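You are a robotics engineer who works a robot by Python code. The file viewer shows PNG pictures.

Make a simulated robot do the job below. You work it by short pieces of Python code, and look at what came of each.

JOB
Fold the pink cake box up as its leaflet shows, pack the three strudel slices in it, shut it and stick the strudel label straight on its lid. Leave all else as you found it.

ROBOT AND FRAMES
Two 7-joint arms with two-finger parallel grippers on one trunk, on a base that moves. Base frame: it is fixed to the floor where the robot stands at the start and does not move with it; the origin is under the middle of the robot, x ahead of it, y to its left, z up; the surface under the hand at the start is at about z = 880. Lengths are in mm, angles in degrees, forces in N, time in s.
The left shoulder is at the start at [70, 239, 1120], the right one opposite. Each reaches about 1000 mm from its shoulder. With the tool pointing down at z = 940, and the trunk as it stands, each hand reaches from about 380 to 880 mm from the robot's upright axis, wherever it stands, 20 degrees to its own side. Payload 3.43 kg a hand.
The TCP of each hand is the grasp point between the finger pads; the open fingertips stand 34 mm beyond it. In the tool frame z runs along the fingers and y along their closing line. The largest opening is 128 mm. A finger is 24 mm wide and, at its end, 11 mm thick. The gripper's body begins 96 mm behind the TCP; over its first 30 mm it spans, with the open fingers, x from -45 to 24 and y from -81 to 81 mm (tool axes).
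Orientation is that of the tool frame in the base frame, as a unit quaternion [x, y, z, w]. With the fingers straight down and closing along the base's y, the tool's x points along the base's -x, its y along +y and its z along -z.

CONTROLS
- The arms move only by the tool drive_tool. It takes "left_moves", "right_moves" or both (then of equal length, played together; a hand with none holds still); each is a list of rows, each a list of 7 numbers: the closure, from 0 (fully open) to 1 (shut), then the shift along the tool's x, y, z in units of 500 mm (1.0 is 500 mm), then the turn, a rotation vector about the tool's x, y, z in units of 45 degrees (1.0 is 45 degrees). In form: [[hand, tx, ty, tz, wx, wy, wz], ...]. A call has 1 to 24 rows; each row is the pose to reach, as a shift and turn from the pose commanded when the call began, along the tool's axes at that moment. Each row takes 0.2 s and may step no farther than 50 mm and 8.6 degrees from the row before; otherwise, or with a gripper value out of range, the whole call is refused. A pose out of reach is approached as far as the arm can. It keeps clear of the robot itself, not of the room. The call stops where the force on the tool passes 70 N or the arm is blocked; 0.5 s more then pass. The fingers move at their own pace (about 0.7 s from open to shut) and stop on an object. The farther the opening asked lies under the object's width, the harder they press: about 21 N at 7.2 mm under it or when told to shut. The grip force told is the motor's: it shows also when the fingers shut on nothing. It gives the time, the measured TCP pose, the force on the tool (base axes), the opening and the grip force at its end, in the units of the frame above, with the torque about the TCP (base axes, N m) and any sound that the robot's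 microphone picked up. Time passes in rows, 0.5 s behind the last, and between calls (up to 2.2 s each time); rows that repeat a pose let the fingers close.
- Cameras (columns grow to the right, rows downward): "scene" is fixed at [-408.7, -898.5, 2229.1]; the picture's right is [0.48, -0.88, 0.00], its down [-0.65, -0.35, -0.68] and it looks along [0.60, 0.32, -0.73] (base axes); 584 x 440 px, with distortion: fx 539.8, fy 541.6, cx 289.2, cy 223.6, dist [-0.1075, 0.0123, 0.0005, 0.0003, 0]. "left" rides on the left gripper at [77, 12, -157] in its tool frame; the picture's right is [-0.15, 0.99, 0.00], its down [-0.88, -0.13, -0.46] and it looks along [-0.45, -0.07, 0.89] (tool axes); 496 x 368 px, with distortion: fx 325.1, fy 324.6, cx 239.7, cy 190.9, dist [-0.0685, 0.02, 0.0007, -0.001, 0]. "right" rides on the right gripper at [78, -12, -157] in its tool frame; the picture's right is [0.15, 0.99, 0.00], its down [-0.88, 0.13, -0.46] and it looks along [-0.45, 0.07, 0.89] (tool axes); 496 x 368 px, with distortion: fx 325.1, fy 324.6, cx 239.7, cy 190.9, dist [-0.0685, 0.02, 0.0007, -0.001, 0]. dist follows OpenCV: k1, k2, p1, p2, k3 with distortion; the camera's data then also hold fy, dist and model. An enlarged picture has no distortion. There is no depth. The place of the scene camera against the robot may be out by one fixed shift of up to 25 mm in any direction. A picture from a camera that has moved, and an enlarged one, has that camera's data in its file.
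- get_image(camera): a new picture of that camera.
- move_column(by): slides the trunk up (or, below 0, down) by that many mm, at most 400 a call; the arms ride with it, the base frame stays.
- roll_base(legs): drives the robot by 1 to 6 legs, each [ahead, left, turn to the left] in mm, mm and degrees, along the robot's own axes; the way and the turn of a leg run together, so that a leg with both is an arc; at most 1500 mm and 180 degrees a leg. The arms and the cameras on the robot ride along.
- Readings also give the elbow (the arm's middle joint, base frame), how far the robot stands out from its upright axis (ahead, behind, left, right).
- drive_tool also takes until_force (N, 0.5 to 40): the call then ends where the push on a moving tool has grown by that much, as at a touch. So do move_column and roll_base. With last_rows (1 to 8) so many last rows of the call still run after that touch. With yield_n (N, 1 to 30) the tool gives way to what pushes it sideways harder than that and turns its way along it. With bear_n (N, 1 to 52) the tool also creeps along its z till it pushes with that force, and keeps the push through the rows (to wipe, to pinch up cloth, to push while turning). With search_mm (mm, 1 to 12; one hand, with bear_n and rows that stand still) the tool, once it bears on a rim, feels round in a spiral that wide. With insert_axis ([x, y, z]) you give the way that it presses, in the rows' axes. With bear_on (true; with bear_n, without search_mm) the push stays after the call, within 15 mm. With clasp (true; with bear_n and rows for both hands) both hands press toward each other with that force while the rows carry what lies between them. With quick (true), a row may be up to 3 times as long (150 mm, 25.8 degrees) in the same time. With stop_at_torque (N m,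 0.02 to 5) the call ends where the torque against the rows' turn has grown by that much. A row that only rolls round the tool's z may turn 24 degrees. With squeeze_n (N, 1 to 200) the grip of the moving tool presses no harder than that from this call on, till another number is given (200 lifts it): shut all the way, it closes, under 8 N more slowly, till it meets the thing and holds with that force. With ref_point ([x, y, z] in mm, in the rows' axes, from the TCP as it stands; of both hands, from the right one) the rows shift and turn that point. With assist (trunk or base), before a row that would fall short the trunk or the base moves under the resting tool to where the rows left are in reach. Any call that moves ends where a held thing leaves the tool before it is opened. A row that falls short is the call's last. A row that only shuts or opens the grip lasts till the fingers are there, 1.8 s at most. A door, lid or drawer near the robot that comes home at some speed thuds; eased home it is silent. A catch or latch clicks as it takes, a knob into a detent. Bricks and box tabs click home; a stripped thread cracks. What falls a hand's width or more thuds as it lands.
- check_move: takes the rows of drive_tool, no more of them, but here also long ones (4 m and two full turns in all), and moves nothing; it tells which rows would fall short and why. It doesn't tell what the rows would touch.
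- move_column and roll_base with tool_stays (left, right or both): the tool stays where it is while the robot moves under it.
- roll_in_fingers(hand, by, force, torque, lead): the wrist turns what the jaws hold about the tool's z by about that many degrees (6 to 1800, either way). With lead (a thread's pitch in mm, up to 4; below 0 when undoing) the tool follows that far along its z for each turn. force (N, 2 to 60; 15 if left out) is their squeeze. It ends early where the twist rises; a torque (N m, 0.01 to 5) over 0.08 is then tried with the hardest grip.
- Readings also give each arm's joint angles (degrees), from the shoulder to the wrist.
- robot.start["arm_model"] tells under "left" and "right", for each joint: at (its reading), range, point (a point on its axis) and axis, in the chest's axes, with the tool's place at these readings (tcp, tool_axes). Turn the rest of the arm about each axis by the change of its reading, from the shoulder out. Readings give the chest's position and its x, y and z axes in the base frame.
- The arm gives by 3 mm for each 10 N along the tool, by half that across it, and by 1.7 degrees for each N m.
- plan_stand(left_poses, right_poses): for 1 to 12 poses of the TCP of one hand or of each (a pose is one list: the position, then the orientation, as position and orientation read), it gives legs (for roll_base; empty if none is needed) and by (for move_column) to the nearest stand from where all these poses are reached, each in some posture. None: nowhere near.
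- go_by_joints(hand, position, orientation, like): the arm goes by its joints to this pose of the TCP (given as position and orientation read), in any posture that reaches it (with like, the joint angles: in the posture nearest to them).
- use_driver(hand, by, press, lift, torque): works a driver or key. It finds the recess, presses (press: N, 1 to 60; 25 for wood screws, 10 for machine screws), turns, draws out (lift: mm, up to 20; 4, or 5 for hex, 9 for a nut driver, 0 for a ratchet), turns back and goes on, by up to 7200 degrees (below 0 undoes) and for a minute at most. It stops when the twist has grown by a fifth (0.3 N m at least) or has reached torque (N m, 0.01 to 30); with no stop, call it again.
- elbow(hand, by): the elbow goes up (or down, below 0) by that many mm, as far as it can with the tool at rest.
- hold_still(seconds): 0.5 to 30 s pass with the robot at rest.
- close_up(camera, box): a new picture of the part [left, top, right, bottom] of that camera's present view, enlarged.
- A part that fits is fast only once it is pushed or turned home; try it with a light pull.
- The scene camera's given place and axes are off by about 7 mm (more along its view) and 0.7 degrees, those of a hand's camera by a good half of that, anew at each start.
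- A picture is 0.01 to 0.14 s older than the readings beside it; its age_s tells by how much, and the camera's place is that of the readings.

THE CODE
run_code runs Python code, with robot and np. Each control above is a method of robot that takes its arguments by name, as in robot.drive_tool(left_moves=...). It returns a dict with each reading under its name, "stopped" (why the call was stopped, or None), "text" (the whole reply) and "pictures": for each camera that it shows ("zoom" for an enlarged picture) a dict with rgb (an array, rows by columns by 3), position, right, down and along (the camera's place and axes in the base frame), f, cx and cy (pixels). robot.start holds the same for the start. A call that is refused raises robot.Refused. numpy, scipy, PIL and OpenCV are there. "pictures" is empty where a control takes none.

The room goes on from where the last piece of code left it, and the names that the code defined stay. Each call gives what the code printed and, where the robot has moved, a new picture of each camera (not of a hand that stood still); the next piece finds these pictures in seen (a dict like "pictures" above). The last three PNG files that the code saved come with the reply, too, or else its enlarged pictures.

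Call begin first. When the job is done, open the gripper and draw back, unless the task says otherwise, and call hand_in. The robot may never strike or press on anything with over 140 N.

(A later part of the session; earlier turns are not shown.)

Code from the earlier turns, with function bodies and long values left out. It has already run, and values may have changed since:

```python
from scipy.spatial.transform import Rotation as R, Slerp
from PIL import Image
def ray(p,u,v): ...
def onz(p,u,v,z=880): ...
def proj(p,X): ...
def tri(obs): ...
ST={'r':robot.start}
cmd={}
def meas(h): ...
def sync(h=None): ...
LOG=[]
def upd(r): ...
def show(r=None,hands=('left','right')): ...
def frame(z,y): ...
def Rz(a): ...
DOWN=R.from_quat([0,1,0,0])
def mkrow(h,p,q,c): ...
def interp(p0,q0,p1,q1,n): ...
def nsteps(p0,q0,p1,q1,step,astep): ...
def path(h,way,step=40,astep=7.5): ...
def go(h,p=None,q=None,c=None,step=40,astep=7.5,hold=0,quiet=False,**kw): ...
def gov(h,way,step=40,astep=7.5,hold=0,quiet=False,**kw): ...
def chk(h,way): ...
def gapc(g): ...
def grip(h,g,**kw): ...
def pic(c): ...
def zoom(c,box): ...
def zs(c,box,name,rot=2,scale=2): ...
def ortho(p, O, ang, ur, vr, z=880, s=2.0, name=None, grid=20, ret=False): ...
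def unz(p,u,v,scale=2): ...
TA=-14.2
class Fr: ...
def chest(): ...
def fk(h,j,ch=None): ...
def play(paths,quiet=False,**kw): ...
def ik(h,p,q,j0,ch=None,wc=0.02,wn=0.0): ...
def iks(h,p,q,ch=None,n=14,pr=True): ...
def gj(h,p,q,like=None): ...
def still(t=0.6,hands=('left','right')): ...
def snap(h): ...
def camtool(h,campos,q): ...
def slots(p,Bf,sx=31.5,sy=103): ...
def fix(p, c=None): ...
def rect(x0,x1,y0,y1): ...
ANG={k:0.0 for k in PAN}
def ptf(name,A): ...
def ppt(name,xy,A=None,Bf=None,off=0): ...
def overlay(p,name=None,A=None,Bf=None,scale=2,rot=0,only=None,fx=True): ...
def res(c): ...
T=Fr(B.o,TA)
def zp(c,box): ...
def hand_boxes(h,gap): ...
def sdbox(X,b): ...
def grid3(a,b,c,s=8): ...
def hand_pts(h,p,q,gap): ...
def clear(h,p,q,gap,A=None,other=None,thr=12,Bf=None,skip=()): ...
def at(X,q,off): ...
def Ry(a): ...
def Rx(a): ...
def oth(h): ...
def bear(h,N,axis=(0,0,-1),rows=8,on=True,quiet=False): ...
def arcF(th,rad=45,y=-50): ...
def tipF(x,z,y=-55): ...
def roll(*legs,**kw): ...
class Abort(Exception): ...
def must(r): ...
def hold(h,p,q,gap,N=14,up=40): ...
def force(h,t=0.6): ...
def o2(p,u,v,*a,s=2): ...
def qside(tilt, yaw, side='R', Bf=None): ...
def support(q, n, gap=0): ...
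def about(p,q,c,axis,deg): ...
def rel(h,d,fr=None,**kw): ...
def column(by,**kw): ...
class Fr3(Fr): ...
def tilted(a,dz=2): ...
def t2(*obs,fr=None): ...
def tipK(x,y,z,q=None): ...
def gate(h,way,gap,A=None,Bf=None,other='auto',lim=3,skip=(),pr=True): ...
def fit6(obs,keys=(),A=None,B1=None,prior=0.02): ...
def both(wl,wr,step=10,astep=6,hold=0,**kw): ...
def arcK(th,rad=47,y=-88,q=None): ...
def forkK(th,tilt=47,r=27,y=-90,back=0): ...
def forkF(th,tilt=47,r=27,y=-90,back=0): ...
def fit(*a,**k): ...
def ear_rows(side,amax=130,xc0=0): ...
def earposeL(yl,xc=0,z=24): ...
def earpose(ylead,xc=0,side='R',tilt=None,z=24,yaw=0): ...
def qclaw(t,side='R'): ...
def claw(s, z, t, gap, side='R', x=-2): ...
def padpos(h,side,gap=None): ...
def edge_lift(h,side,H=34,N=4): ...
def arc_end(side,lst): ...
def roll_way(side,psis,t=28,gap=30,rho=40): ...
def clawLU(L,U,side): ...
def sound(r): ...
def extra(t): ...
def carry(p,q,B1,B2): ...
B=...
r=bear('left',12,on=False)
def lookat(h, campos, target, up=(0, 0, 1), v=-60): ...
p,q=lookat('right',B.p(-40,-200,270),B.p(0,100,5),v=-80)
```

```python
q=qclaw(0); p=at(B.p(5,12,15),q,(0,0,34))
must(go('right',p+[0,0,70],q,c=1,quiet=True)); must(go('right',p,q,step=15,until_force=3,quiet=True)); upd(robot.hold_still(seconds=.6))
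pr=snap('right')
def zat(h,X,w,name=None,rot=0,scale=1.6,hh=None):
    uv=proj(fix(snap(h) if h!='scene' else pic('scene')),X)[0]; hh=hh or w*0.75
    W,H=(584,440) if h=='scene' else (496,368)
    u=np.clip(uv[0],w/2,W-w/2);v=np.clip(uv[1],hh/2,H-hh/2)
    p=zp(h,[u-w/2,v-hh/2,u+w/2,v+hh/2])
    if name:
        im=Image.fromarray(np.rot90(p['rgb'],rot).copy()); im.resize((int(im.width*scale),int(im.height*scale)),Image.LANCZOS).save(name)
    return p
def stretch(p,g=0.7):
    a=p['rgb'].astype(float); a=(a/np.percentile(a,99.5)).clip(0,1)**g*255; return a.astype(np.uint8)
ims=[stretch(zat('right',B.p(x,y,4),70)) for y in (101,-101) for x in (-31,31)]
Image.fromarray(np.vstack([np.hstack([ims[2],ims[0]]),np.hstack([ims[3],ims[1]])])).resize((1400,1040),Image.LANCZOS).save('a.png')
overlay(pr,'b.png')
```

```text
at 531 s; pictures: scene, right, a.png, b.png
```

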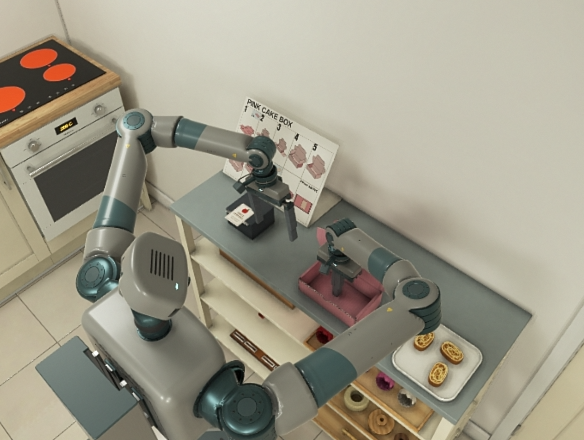

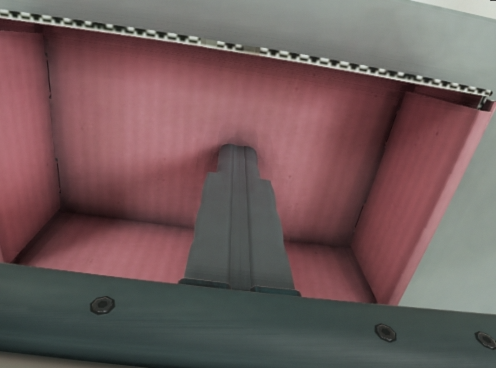

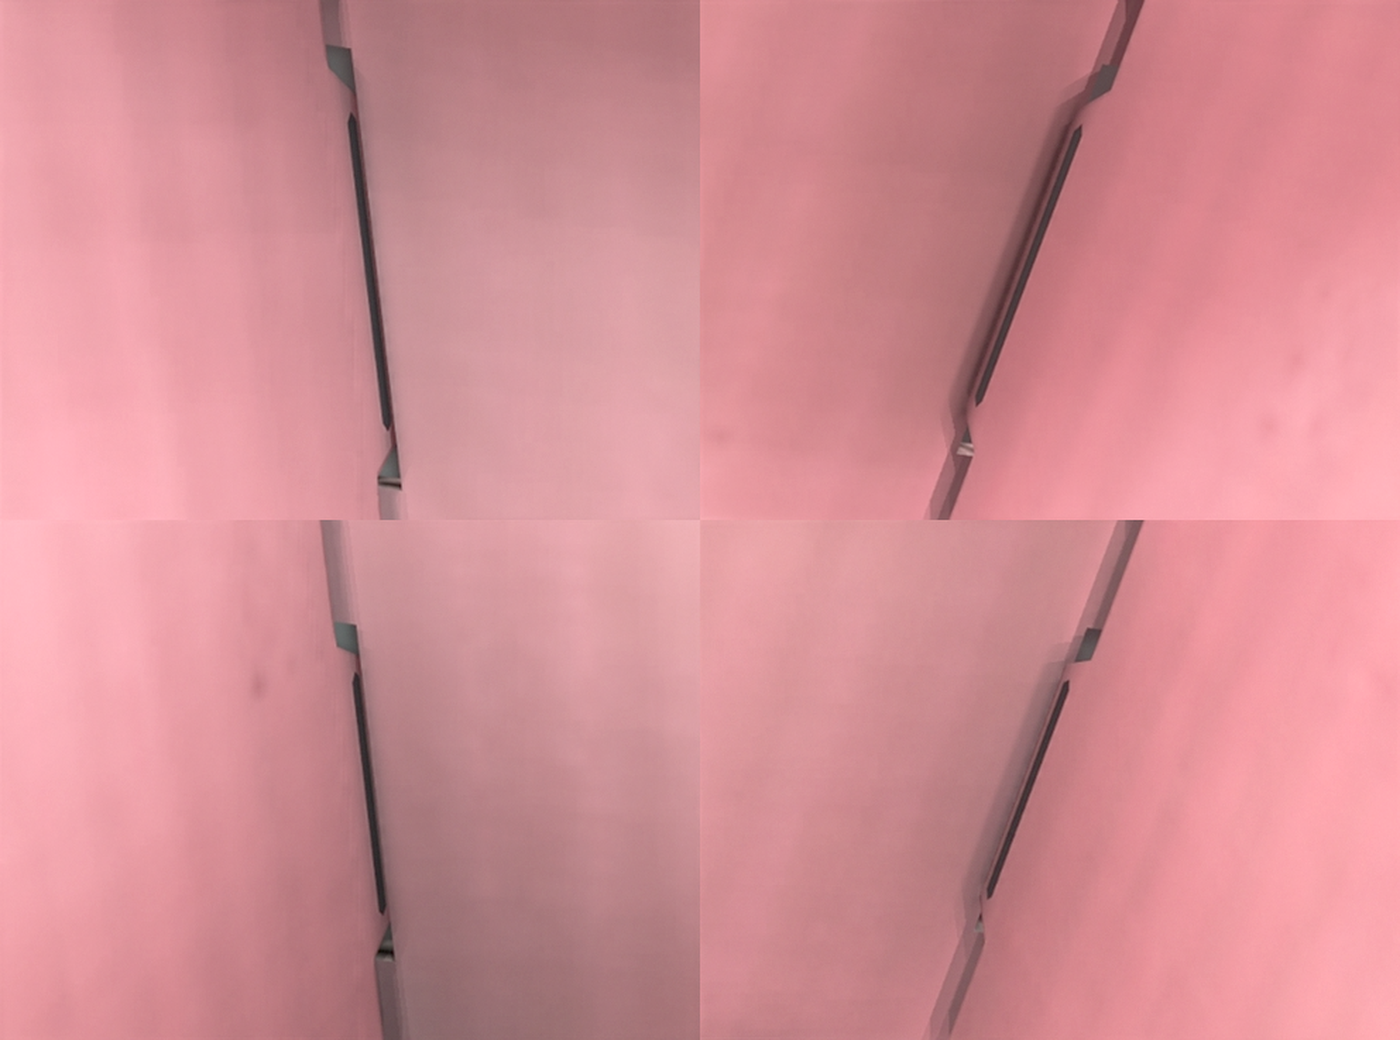

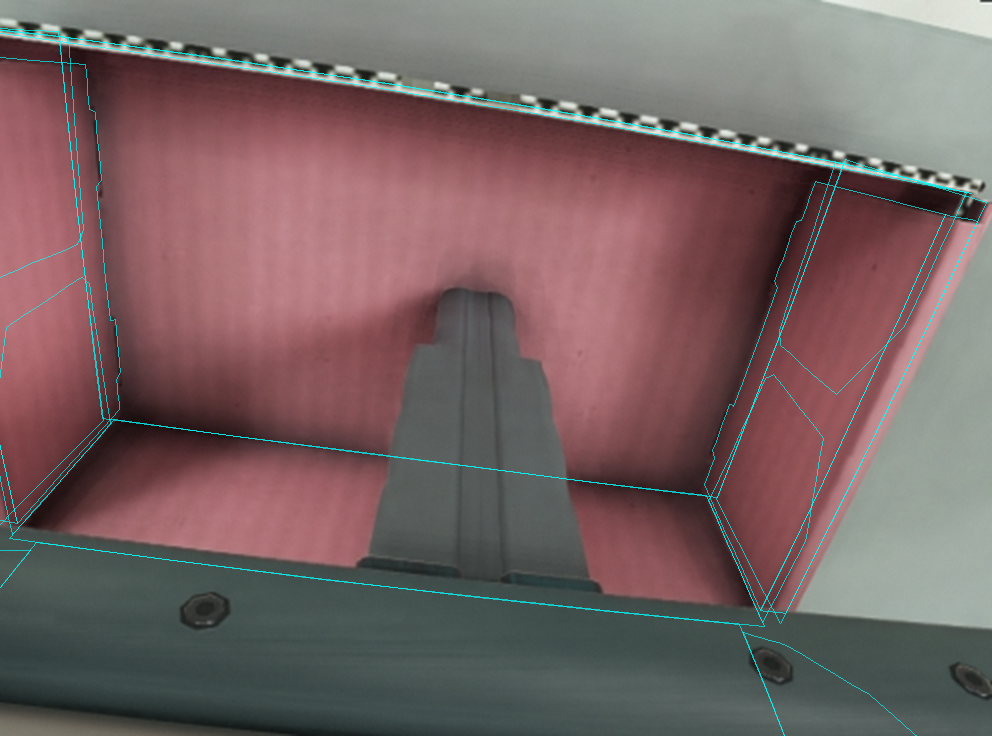

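```python
qR=qclaw(44,'R'); pR=lambda y,z=15: at(B.p(0,y,z),qR,(0,0,34))
qL=qclaw(14,'L'); pL=at(B.p(0,104.5,63.5),qL,(0,5,34))
print(clear('right',pR(90),qR,0,other=(pL,qL,0)), clear('left',pL,qL,0))
W=[(at(B.p(0,25,22),qclaw(15),(0,0,34)),qclaw(15)),(at(B.p(0,55,20),qclaw(32),(0,0,34)),qclaw(32)),(pR(80),qR)]
if gate('right',W,0):
    must(gov('right',W,step=15,astep=6,until_force=3,quiet=True))
    must(go('left',pL+[0,0,50],qL,c=1,quiet=True)); hold('left',pL,qL,0,N=7,up=25)
    r=go('right',pR(99),step=1,until_force=5); print(B.inv(meas('right')[0]+meas('right')[1].apply([0,0,34]))); show()
    zat('right',B.p(-10,101,6),130,'a.png')
```

```text
['base/tip- 6', 'eFL/tip+ 8', 'eKL/tip+ 9', 'oL/tip+ 12', 'iL/tip+ 4', 'table/tip- 8', 'other/fin+ 18'] ['oL/tip+ 3', 'oL/tip- 11', 'rL/tip+ 3', 'rL/tip- 6', 'iL/tip+ 4', 'iL/tip- 6']
  0 []
  1 []
  2 ['base/tip- 7', 'table/tip- 8']
every row is in reach
Traceback (most recent call last):
  File "code87", line 7, in <module>
    must(gov('right',W,step=15,astep=6,until_force=3,quiet=True))
    ~~~~^^^^^^^^^^^^^^^^^^^^^^^^^^^^^^^^^^^^^^^^^^^^^^^^^^^^^^^^^
  File "code24", line 4, in must
    if r['bad']: raise Abort(r['text'][-400:])
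                 ^^^^^^^^^^^^^^^^^^^^^^^^^^^^^
Abort: p): [-713.0, 227.0]
robot x, y, heading: [-108.7, -384.7, -14.2]
stands out: [667.0, 299.0, 578.0, 503.0]
chest position: [-101.6, -385.1, 1232.7]
chest axes: [[0.9694, -0.2454, -0.0046], [0.2454, 0.9694, -0.0009], [0.0047, -0.0003, 1.0]]
stopped in row 7 (right hand): the force on the tool changed by as much as was asked; the commanded pose now lies on the row's line, as far along as the tool got
at 534 s; pictures: scene, right
```

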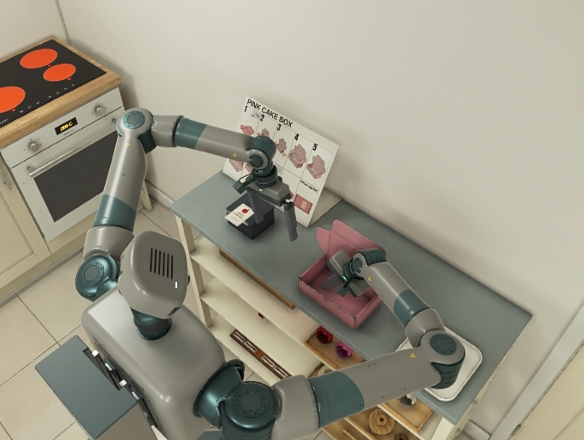

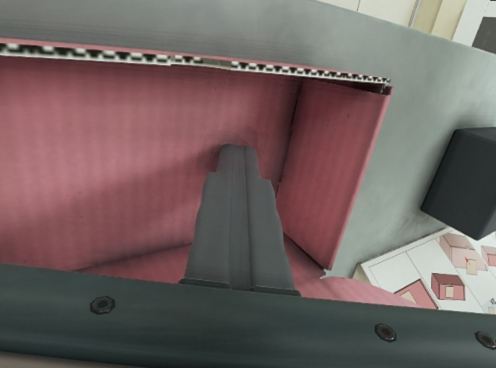

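```python
still(0.8,['right']); print(B.inv(meas('right')[0]+meas('right')[1].apply([0,0,34])),ST['r']['right_joint angles'])
overlay(zp('scene',[290,205,410,335]),'a.png'); overlay(snap('left'),'b.png')
```

```text
t=534.3 stop=None
  R p=[ 479.  -543.9  917.2] z=[ 0.123  0.516 -0.848] y=[0.206 0.822 0.53 ] F=[-0.2  0.2  0.7] T=[0.01, 0.0, -0.01] gap=0.0 gf=16.6
[-0.8 56.3  8.4] [81.9, 31.0, -95.5, 97.8, -83.4, 52.4, -118.4]
at 534 s; pictures: scene, a.png, b.png
```

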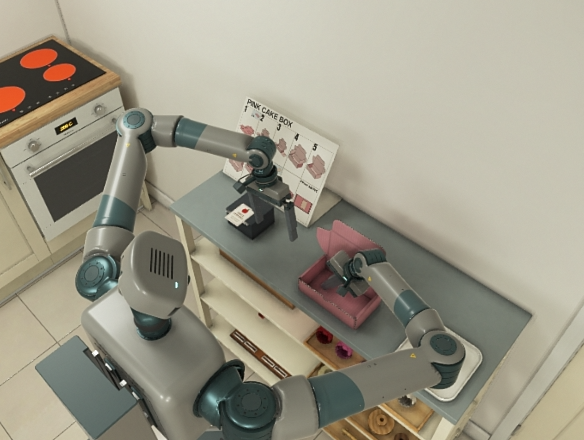

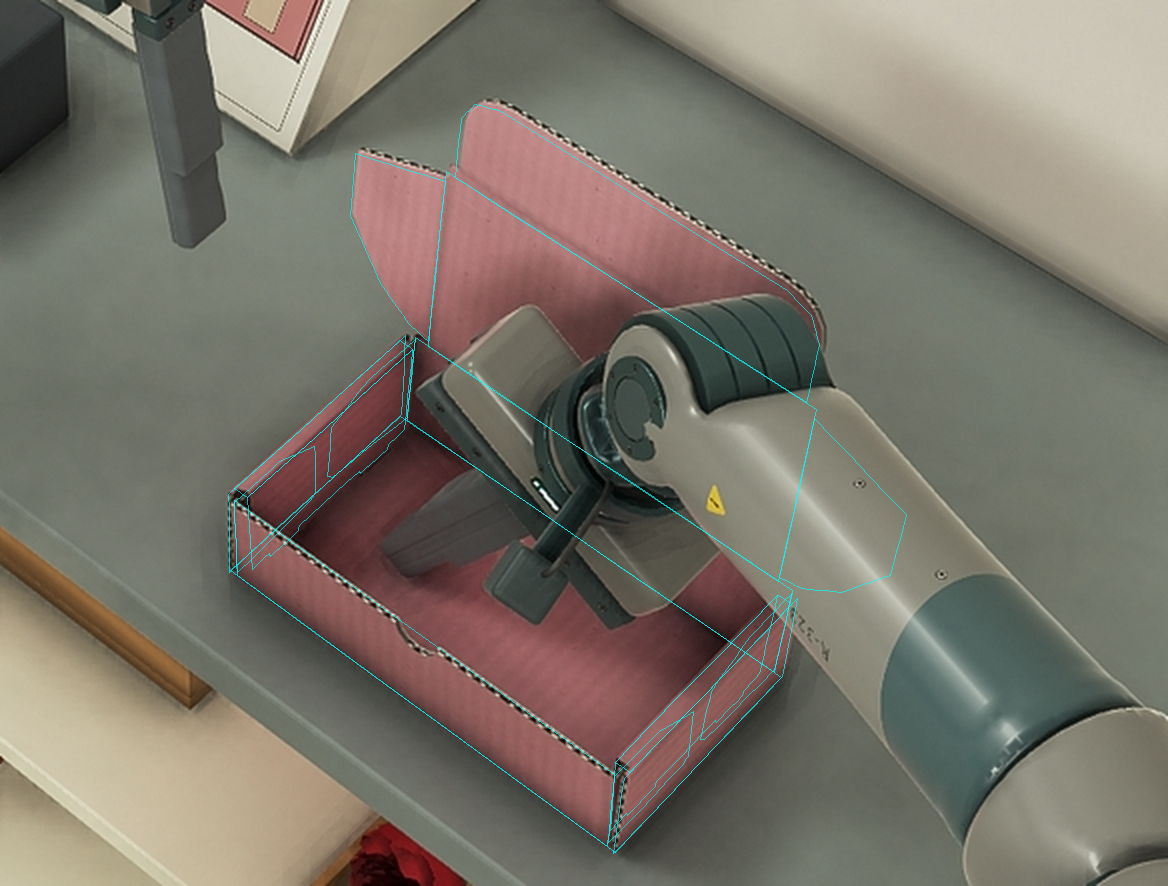

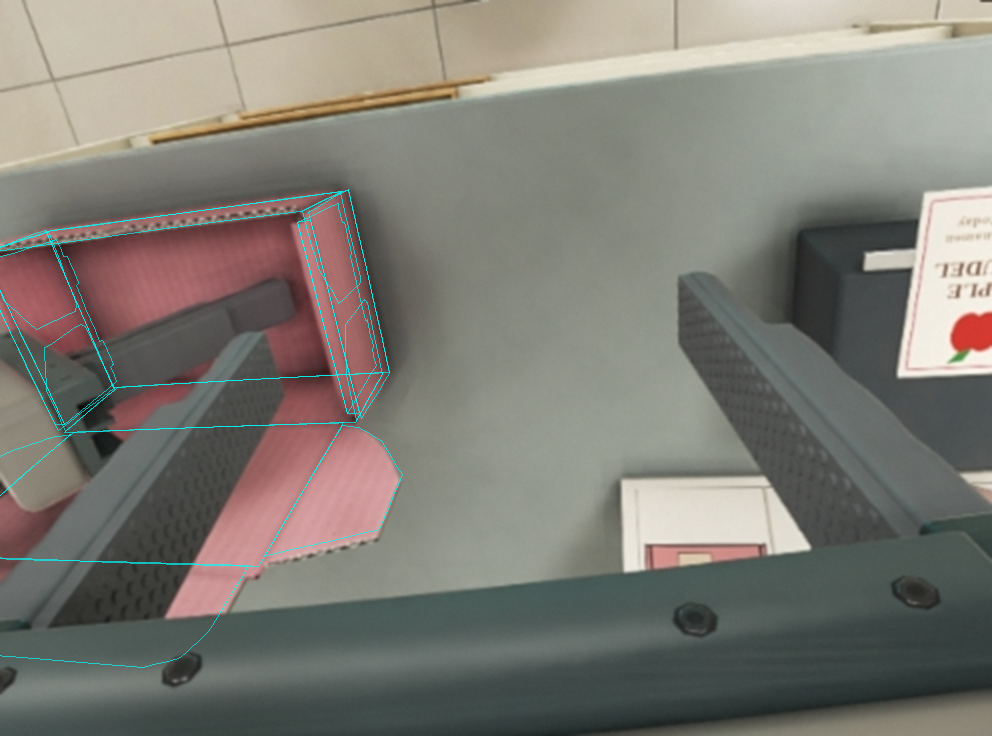

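```python
must(rel('right',[0,0,16],step=6,quiet=True))
must(go('right',pR(75,26),qR,step=5,astep=2,hold=2,until_force=4,quiet=True))
must(go('right',pR(82,16),qR,step=3,hold=2,until_force=4,quiet=True)); print(B.inv(meas('right')[0]+meas('right')[1].apply([0,0,34])))
must(go('left',pL+[0,0,60],qL,c=1,step=25,quiet=True)); hold('left',pL,qL,0,N=7,up=25)
r=go('right',pR(99,16),step=1,until_force=5); print(B.inv(meas('right')[0]+meas('right')[1].apply([0,0,34]))); show()
zat('right',B.p(-10,101,6),130,'a.png')
```

```text
[-1.4 80.8 15.7]
t=545.6 stop=None
  L p=[ 497.  -477.3  976.7] z=[-0.059 -0.235 -0.97 ] y=[ 0.237  0.941 -0.242] F=[-0.2  0.2  6.7] T=[0.0, 0.07, 0.03] gap=0.2 gf=16.7
  left joints allow a turn about the tool's z of: [60.0, -310.0]
t=549.6 stop=stopped in row 17 (right hand): the force on the tool changed by as much as was asked; the commanded pose now lies on the row's line, as far along as the tool got
  R p=[ 486.2 -512.9  919.8] z=[ 0.172  0.673 -0.72 ] y=[0.171 0.699 0.694] F=[-1.1 -2.7 -0.7] T=[-0.04, 0.05, 0.0] gap=0.0 gf=16.0
  right joints allow a turn about the tool's z of: [360.0, -40.0] | stopped in row 17 (right hand): the force on the tool changed by as much as was asked; the commanded pose now lies on the row's line, as far along as the tool got
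[-1.  93.7 15.3]
t=549.6 stop=None
  L p=[ 497.2 -477.1  976.8] z=[-0.059 -0.235 -0.97 ] y=[ 0.237  0.941 -0.242] F=[-0.4  1.1  7.2] T=[-0.02, -0.09, 0.03] gap=0.2 gf=17.1
  R p=[ 486.2 -512.9  919.8] z=[ 0.172  0.673 -0.72 ] y=[0.171 0.699 0.694] F=[-1.1 -2.7 -0.7] T=[-0.04, 0.05, 0.0] gap=0.0 gf=16.0
at 550 s; pictures: scene, right, left, a.png
```

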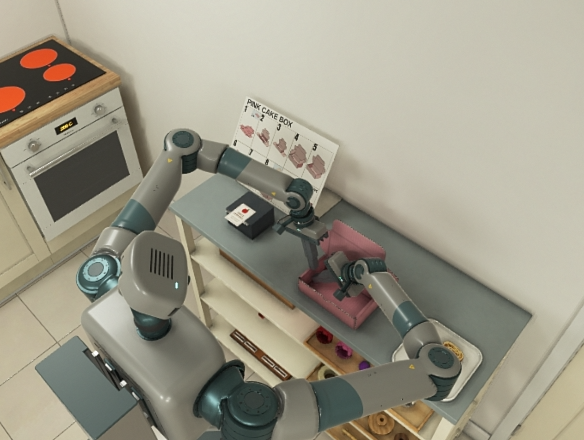

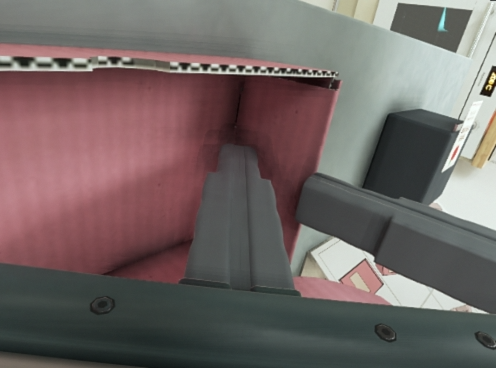

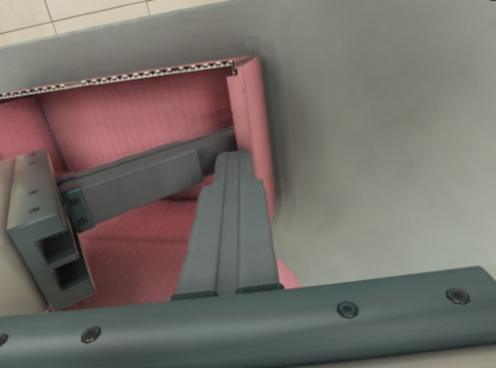

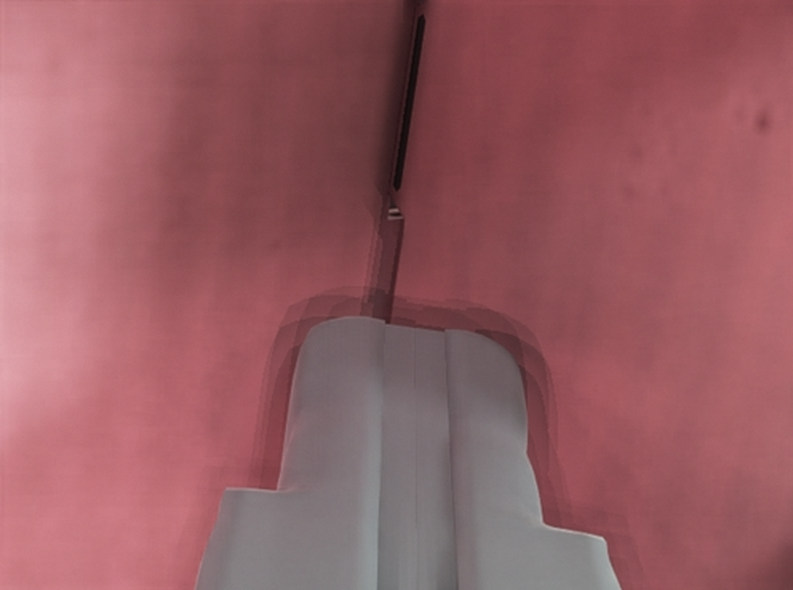

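```python
for i in range(7):
    r=rel('right',[0,0.7,0],B,hold=2,quiet=True)
    F=B.iv(r['right_ft_force']); print(extra(r['text']),B.inv(meas('right')[0]+meas('right')[1].apply([0,0,34])),F,B.iv(r['left_ft_force']),B.inv(meas('left')[0]))
    if 'heard' in r['text'] or F[1]<-11: break
zat('right',B.p(-25,101,6),100,'a.png')
```

```text
[] [-1.1 93.7 15.3] [ 0.7 -3.2  0. ] [1.4 0.  6.4] [  0.8 107.4  96.7]
[] [-1.2 93.9 15.3] [-0.8 -4.7 -0.1] [-0.1  2.2  6.7] [  0.8 107.6  96.8]
[] [-1.  93.4 15.8] [-0.3 -5.8 -0.2] [0.8 2.2 7.2] [  0.9 107.8  96.7]
[] [-1.  93.7 15.9] [-1.  -6.   0.4] [0.5 2.4 5.8] [  0.6 107.8  97.3]
[] [-1.  95.6 16.5] [-0.2 -6.2 -0.6] [0.3 4.2 7.4] [  0.8 108.2  97.3]
[] [-0.9 96.  16.5] [-1.9 -6.5  0.6] [-0.   5.   6.5] [  0.8 108.4  97.3]
[] [-0.8 96.1 16.5] [-1.3 -7.7  0.5] [0.2 3.7 6.3] [  0.3 109.1  96.9]
at 555 s; pictures: scene, a.png
```

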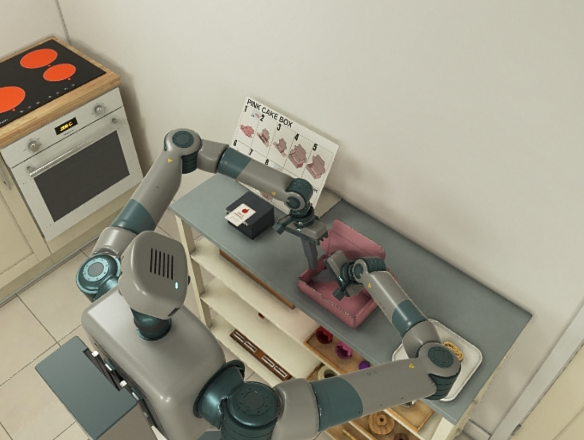

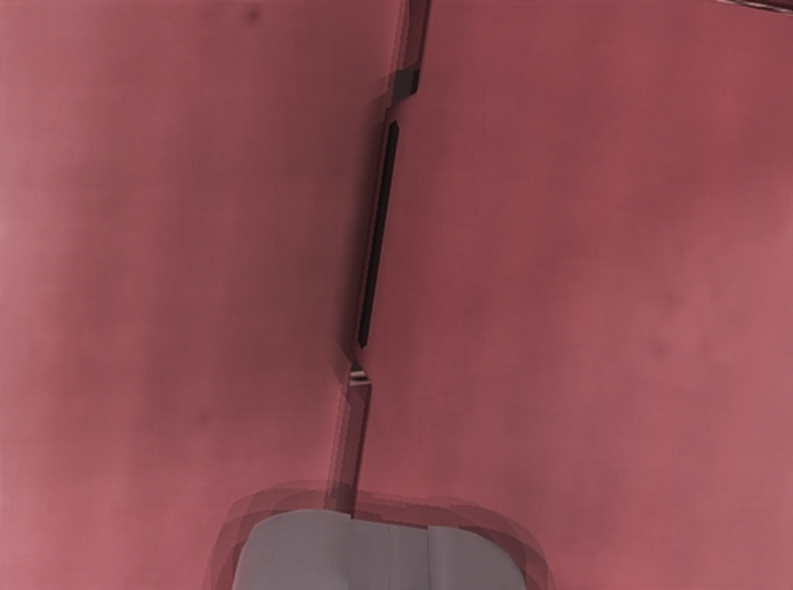

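```python
must(rel('right',[0,-6,0],B,step=2,quiet=True))
sync('left'); must(rel('left',[0,0,10],step=4,quiet=True))
qL=qclaw(25,'L'); pLo=lambda y,z=24: at(B.p(0,y,z),qL,(0,0,34))
must(gov('left',[(pLo(140,80),qL),(pLo(140),qL)],step=12,astep=3,hold=2,quiet=True))
must(go('left',pLo(124),step=4,hold=1,quiet=True))
r=go('right',pR(91,19),step=2,hold=1,quiet=True)
r=go('left',pLo(112),step=1,until_force=2.5,quiet=True); print(extra(r['text']),B.inv(meas('left')[0]+meas('left')[1].apply([0,0,34])))
for i in range(14):
    r=rel('right',[0,0.8,0],B,hold=2,quiet=True)
    F=B.iv(r['right_ft_force']); print(extra(r['text']),B.inv(meas('right')[0]+meas('right')[1].apply([0,0,34])),F,B.iv(r['left_ft_force']))
    if 'heard' in r['text'] or F[1]<-9: break
zat('right',B.p(-25,101,6),100,'a.png')
```

```text
["stopped in row 7 (left hand): the force on the tool changed by as much as was asked; the commanded pose now lies on the row's line, as far along as the tool got"] [ -0.4 117.2  20.6]
[] [ 1.  91.7 20. ] [-0.2 -1.7  1.2] [0.9 1.5 0. ]
[] [ 2.2 91.  19.9] [-0.  -3.2  0.3] [ 0.4  2.7 -1.3]
[] [ 2.1 91.4 20. ] [-0.8 -3.8  0.3] [-0.5  3.1  0. ]
[] [-0.1 94.2 19.5] [-1.7 -4.7 -0.3] [ 1.6  3.2 -0.2]
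[] [-0.2 94.1 19.5] [-0.2 -4.5 -0.2] [ 1.1  3.9 -1.1]
[] [ 0.2 92.8 20.6] [-0.7 -5.6 -0.5] [ 0.9  5.1 -0.1]
[] [ 0.3 93.3 20.6] [-0.7 -6.6  0.7] [ 0.7  5.4 -0.4]
[] [ 1.5 95.1 20.1] [ 0.2 -7.1  0.2] [ 0.2  6.2 -0.1]
[] [ 1.5 95.5 20.2] [ 0.1 -7.2  0.5] [-0.7  7.3  0.6]
[] [ 1.6 96.1 19.6] [-0.1 -7.3  1.5] [-0.2  6.7  0.2]
[] [ 1.3 97.3 19.9] [-1.7 -8.9  0.3] [0.6 8.5 0.9]
[] [ 1.5 97.6 19.9] [-2.4 -9.1  1.3] [1.6 7.8 0.5]
at 572 s; pictures: scene, right, left, a.png
```

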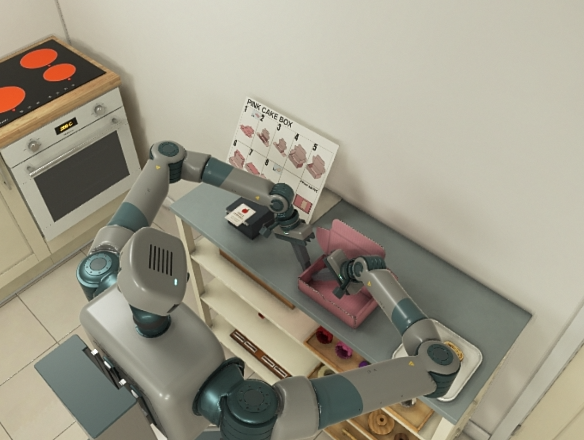

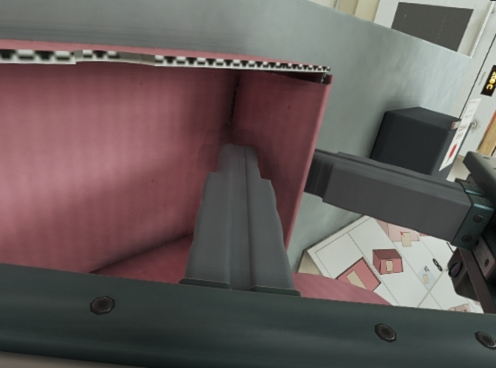

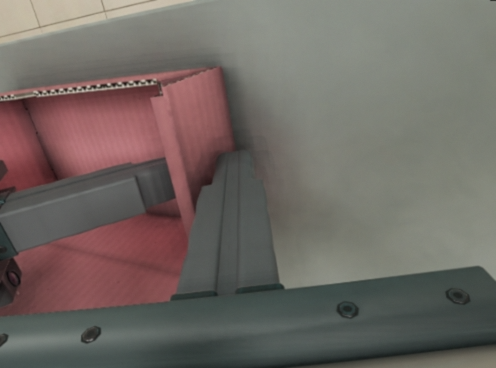

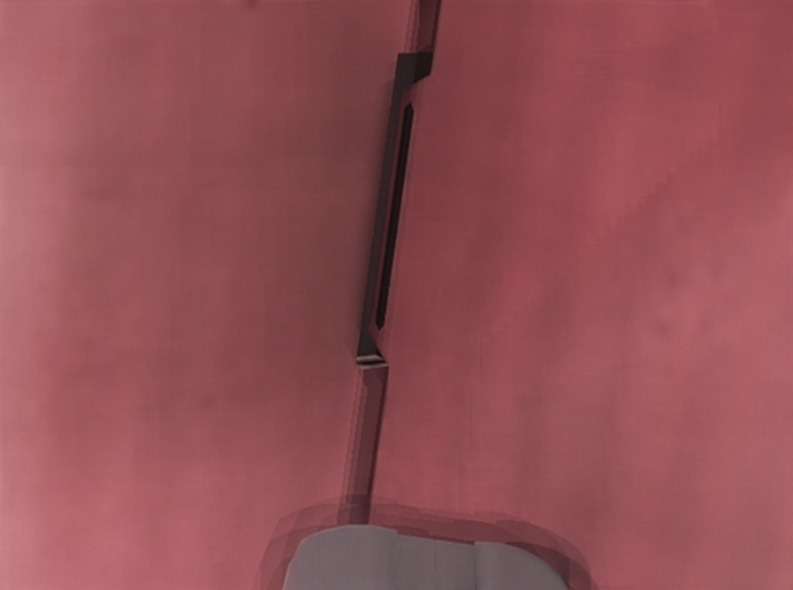

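```python
for i in range(7):
    r=rel('right',[0,0,-1],B,hold=2,quiet=True)
    F=B.iv(r['right_ft_force']); print(extra(r['text']),B.inv(meas('right')[0]+meas('right')[1].apply([0,0,34])),F,B.iv(r['left_ft_force']))
    if 'heard' in r['text'] or F[2]>10: break
zat('right',B.p(-25,101,6),100,'a.png')
```

```text
[] [ 1.7 97.9 19.8] [ -1.9 -10.2   3. ] [1.4 8.7 0.3]
[] [ 1.6 97.8 19.5] [-1.3 -9.3  4.4] [ 1.6  9.4 -0.6]
[] [ 1.9 97.9 18.1] [ -3.8 -10.5   6.3] [ 2.4  9.4 -0.1]
[] [ 1.9 97.9 17.9] [ -2.  -10.    5.6] [ 1.8  9.  -0.4]
['heard: click, click'] [ 1.8 97.8 17.7] [-3.  -9.3  8.1] [ 1.8  8.7 -0.2]
at 576 s; pictures: scene, a.png
```

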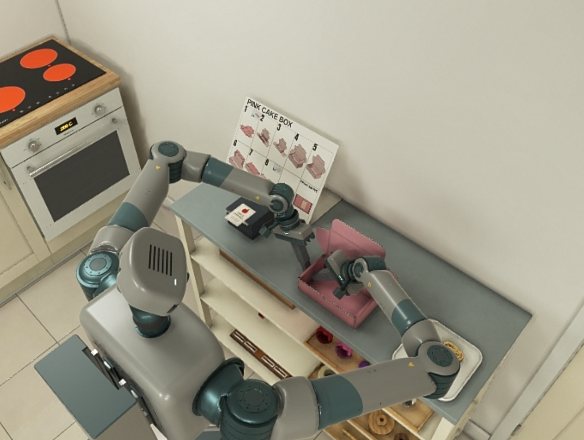

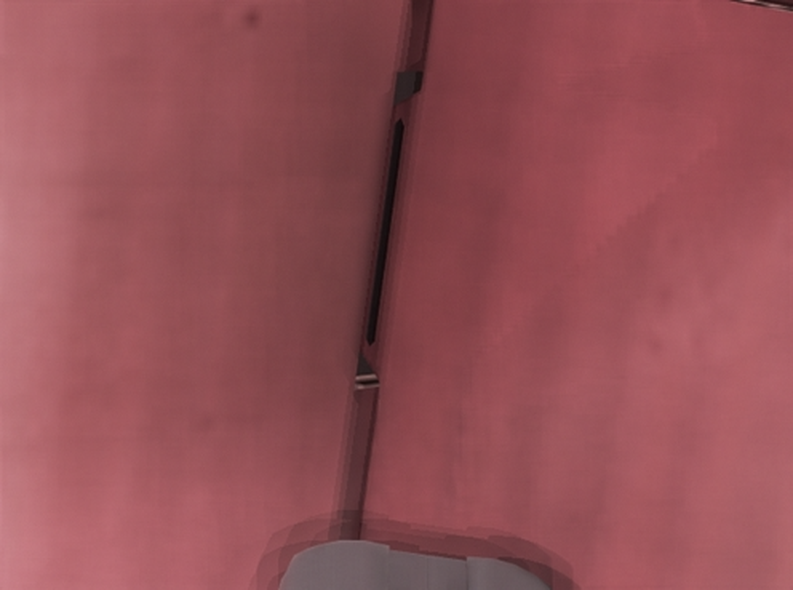

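```python
pr_,pl_=cmd['right'][0],cmd['left'][0]
must(both([(pl_+B.v([0,3,0]),),(pl_+B.v([0,8,0]),),(pl_+B.v([0,22,0]),)],[(pr_+B.v([0,-5,1]),),(pr_+B.v([0,-12,4]),),(pr_+B.v([0,-25,14]),)],step=2,hold=1,quiet=True))
must(go('left',pLo(140,85),qL,step=15,quiet=True))
qL=qclaw(14,'L'); pL=at(B.p(0,105,63.5),qL,(0,5,34))
must(go('right',pR(45,45),qR,step=10,quiet=True))
must(go('left',pL+[0,0,25],qL,step=10,astep=3,quiet=True)); hold('left',pL,qL,0,N=10,up=15)
sync('left'); must(rel('left',[0,0,12],step=4,quiet=True)); must(go('left',B.p(-40,220,220),qclaw(10,'L'),quiet=True))
q=qclaw(0); p=at(B.p(5,12,22),q,(0,0,34))
must(go('right',p+[0,0,25],q,step=8,astep=3,quiet=True)); must(go('right',p,q,step=8,until_force=3,quiet=True)); upd(robot.hold_still(seconds=.6))
ims=[stretch(zat('right',B.p(x,y,4),70)) for y in (101,-101) for x in (-31,31)]
Image.fromarray(np.vstack([np.hstack([ims[2],ims[0]]),np.hstack([ims[3],ims[1]])])).resize((1200,890),Image.LANCZOS).save('a.png')
print([(t.split('\n')[0],[l for l in t.split('\n') if 'heard' in l]) for t in LOG if t and 'heard' in t])
```

```text
t=589.5 stop=None
  L p=[ 496.4 -476.4  976.7] z=[-0.057 -0.239 -0.969] y=[ 0.235  0.94  -0.246] F=[-2.1  0.2 10. ] T=[0.01, 0.08, -0.02] gap=0.2 gf=16.9
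  left joints allow a turn about the tool's z of: [60.0, -310.0]
[('time: 420.6', ['heard: click, click']), ('time: 575.5', ['heard: click, click'])]
at 598 s; pictures: scene, right, left, a.png
```

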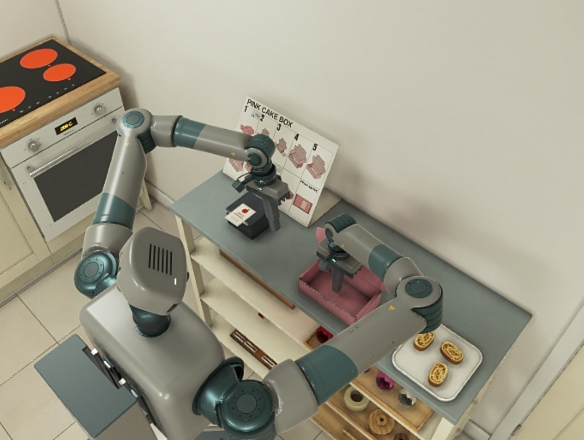

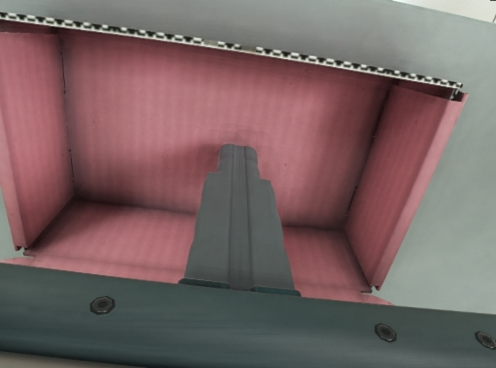

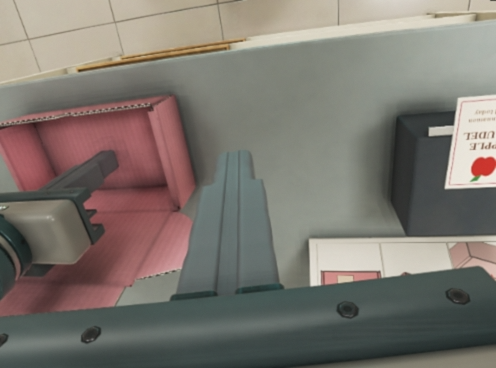

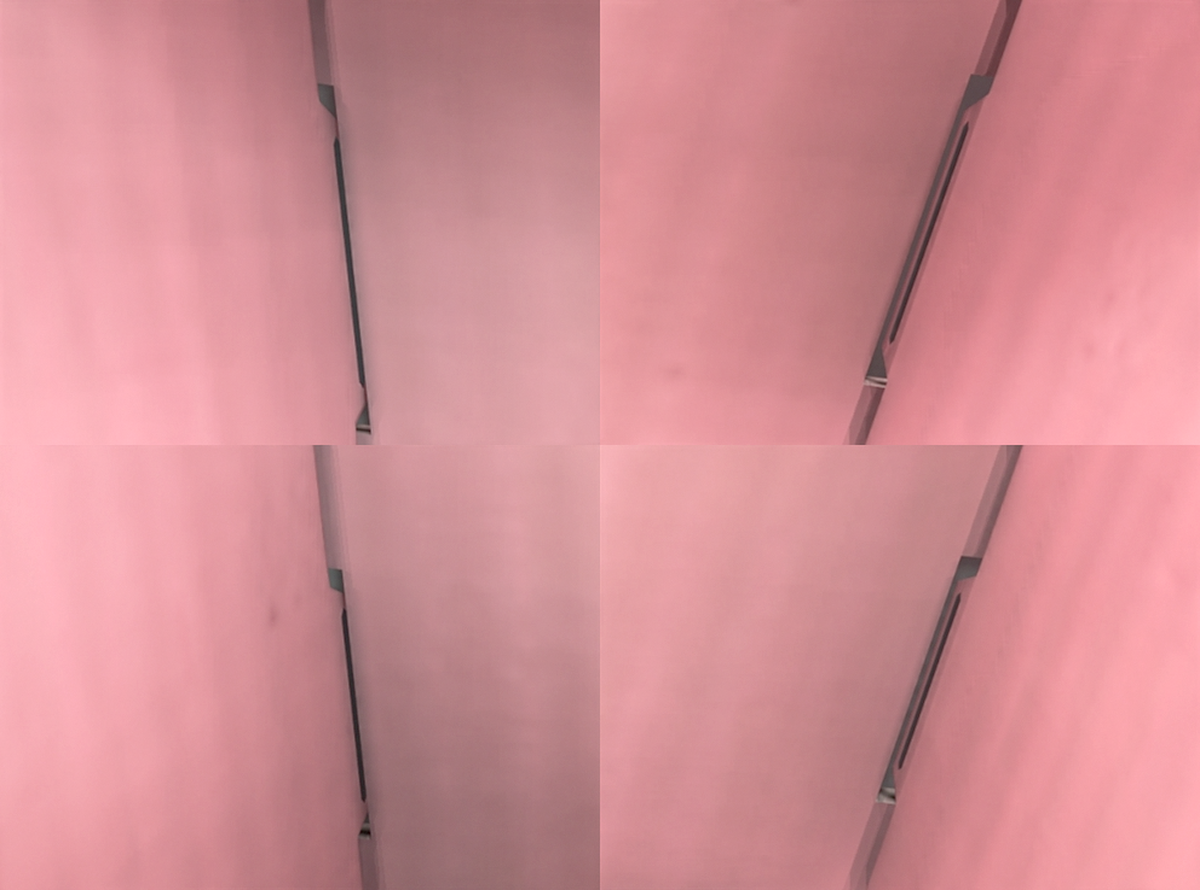

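```python
must(rel('right',[-15,0,110],B,step=25,quiet=True))
qD=Rz(TA)*DOWN
V=[]
for cp_,tilt in (((-20,-410,330),-14),((-150,-330,250),10)):
    q=Rz(TA)*Ry(-tilt)*DOWN
    must(go('right',camtool('right',T.p(*cp_),q),q,c=0,quiet=True)); upd(robot.hold_still(seconds=.8))
    V.append(zat('right',T.p(20,-405,20),230,'ab'[len(V)]+'.png',rot=0,scale=2))
ortho(fix(V[0]),T.o,T.a,(-290,-520),(140,-90),905,4,'c.png',grid=10)
```

```text
at 605 s; pictures: scene, right, a.png, b.png, c.png
```

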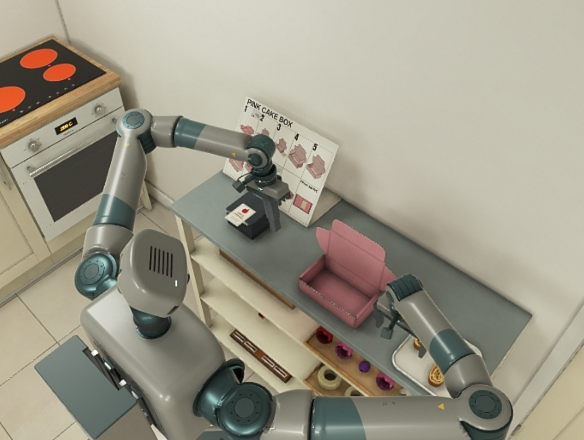

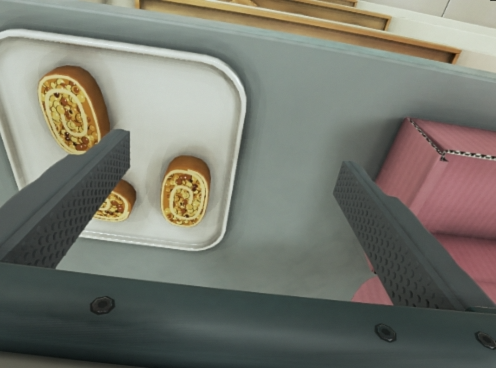

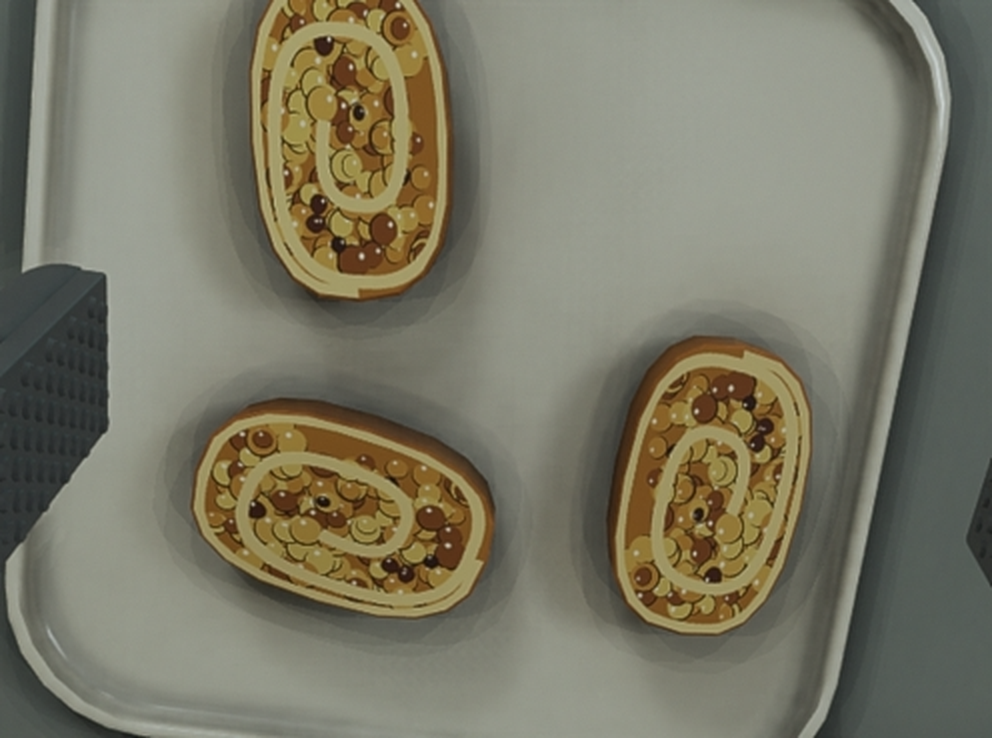

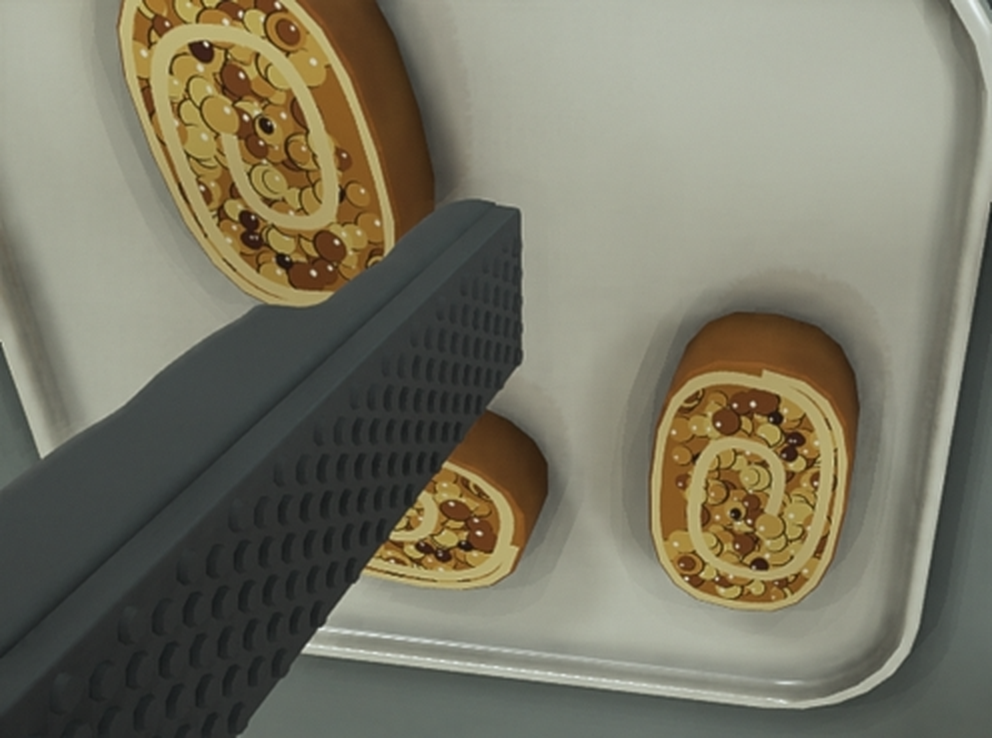

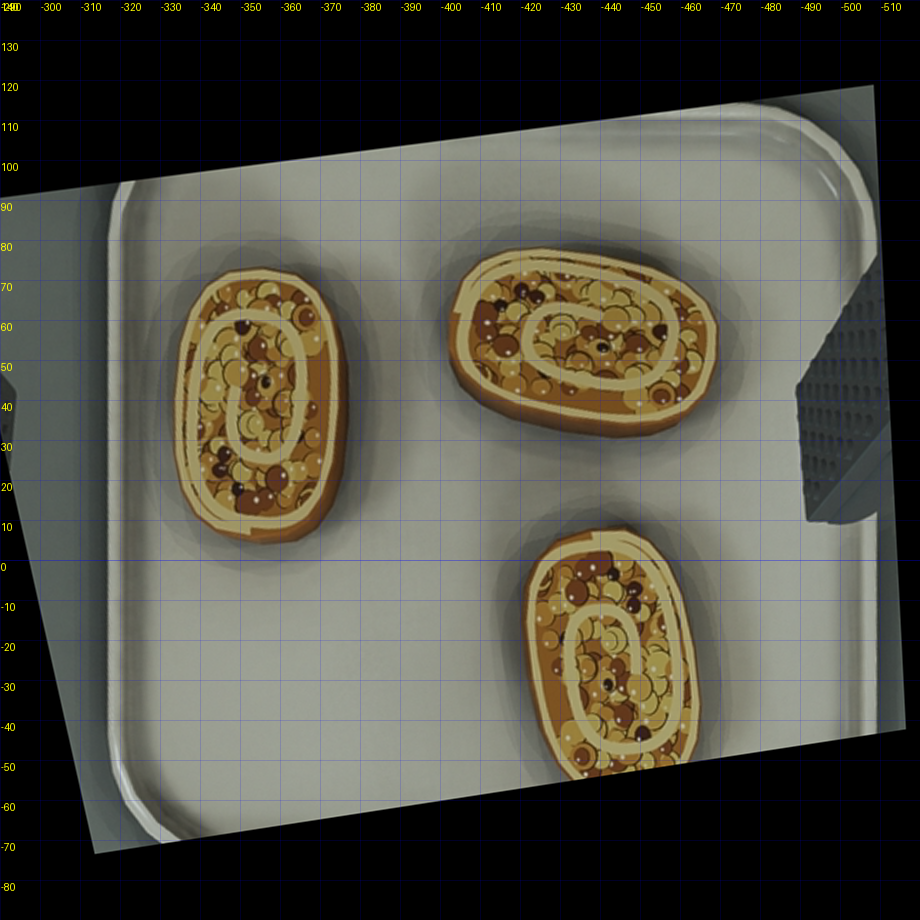

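```python
v0,v1=fix(V[0]),fix(V[1])
for a,b in (((699,514),(736,514)),((713,576),(759,565)),((358,113),(265,125)),((324,45),(203,50)),((431,562),(465,554))):
    print(t2((v0,*a),(v1,*b),fr=T))
ps=zp('scene',[270,215,410,350]); overlay(ps,'a.png')
```

```text
(array([  43.9, -356.8,   26.4]), array([0.4, 0.4]))
(array([  57.9, -351.2,   26.3]), array([0.4, 0.4]))
(array([ -31.2, -442.2,   26.4]), array([0.3, 0.3]))
(array([ -43.5, -450.5,   26.3]), array([0.2, 0.2]))
(array([  62.8, -414.9,   28.9]), array([0.1, 0.1]))
at 605 s; pictures: a.png
```

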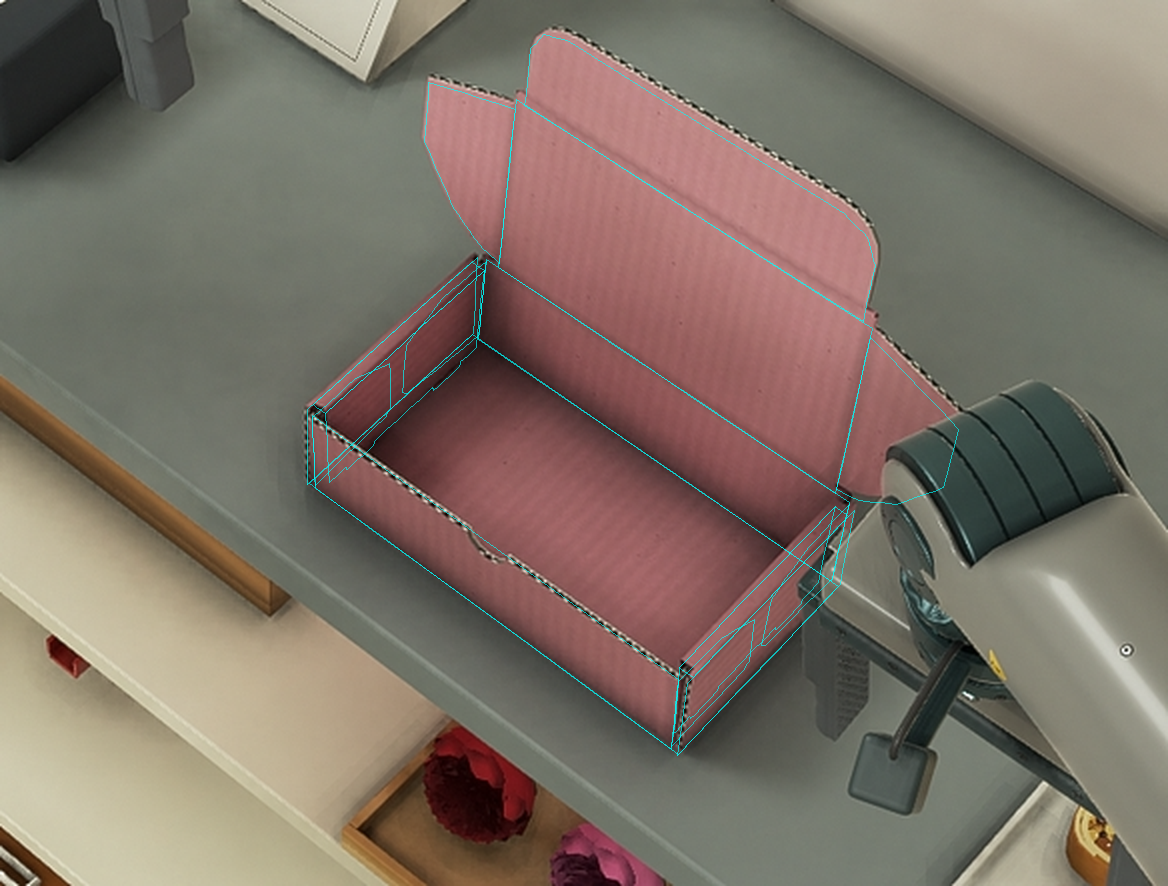

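```python
def plane(p,a,b):
    o,w1=ray(p,(a[0]+.5)/2-.5,(a[1]+.5)/2-.5);_,w2=ray(p,(b[0]+.5)/2-.5,(b[1]+.5)/2-.5); n=np.cross(w1,w2); n/=np.linalg.norm(n); return n,n@o
def line3(pl1,pl2,fr,axis,val):
    e=fr.v(np.eye(3)[axis]); return fr.inv(np.linalg.solve(np.array([pl1[0],pl2[0],e]),[pl1[1],pl2[1],e@fr.o+val]))
print(line3(plane(v0,(945,160),(846,640)),plane(v1,(990,235),(921,600)),T,0,40))
B=Fr(B.p(0.3,1.2,0),B.a); ANG['K']=86
SL=[((40,-354),-1),((-25.5,-442),7),((56,-436),82.4)]
def slpose(i,z,tilt=0):
    (x,y),a=SL[i]; q=Rz(TA+a)*DOWN; return at(T.p(x,y,z),q,(0,0,34)),q
must(go('right',*slpose(0,70),c=gapc(52),quiet=True)); must(go('right',*slpose(0,36),step=10,hold=2))
zs('right',[140,70,340,220],'a.png',rot=0,scale=1.6)
```

```text
[  40.  -314.2   16.1]
t=607.7 stop=None
  R p=[ 440.9 -857.4  952.1] z=[ 0.004 -0.001 -1.   ] y=[0.266 0.964 0.001] F=[-0.1  1.2 -0.2] T=[0.0, 0.03, 0.02] gap=51.9 gf=0.1
  right joints allow a turn about the tool's z of: [310.0, -30.0]
at 608 s; pictures: scene, right, a.png
```

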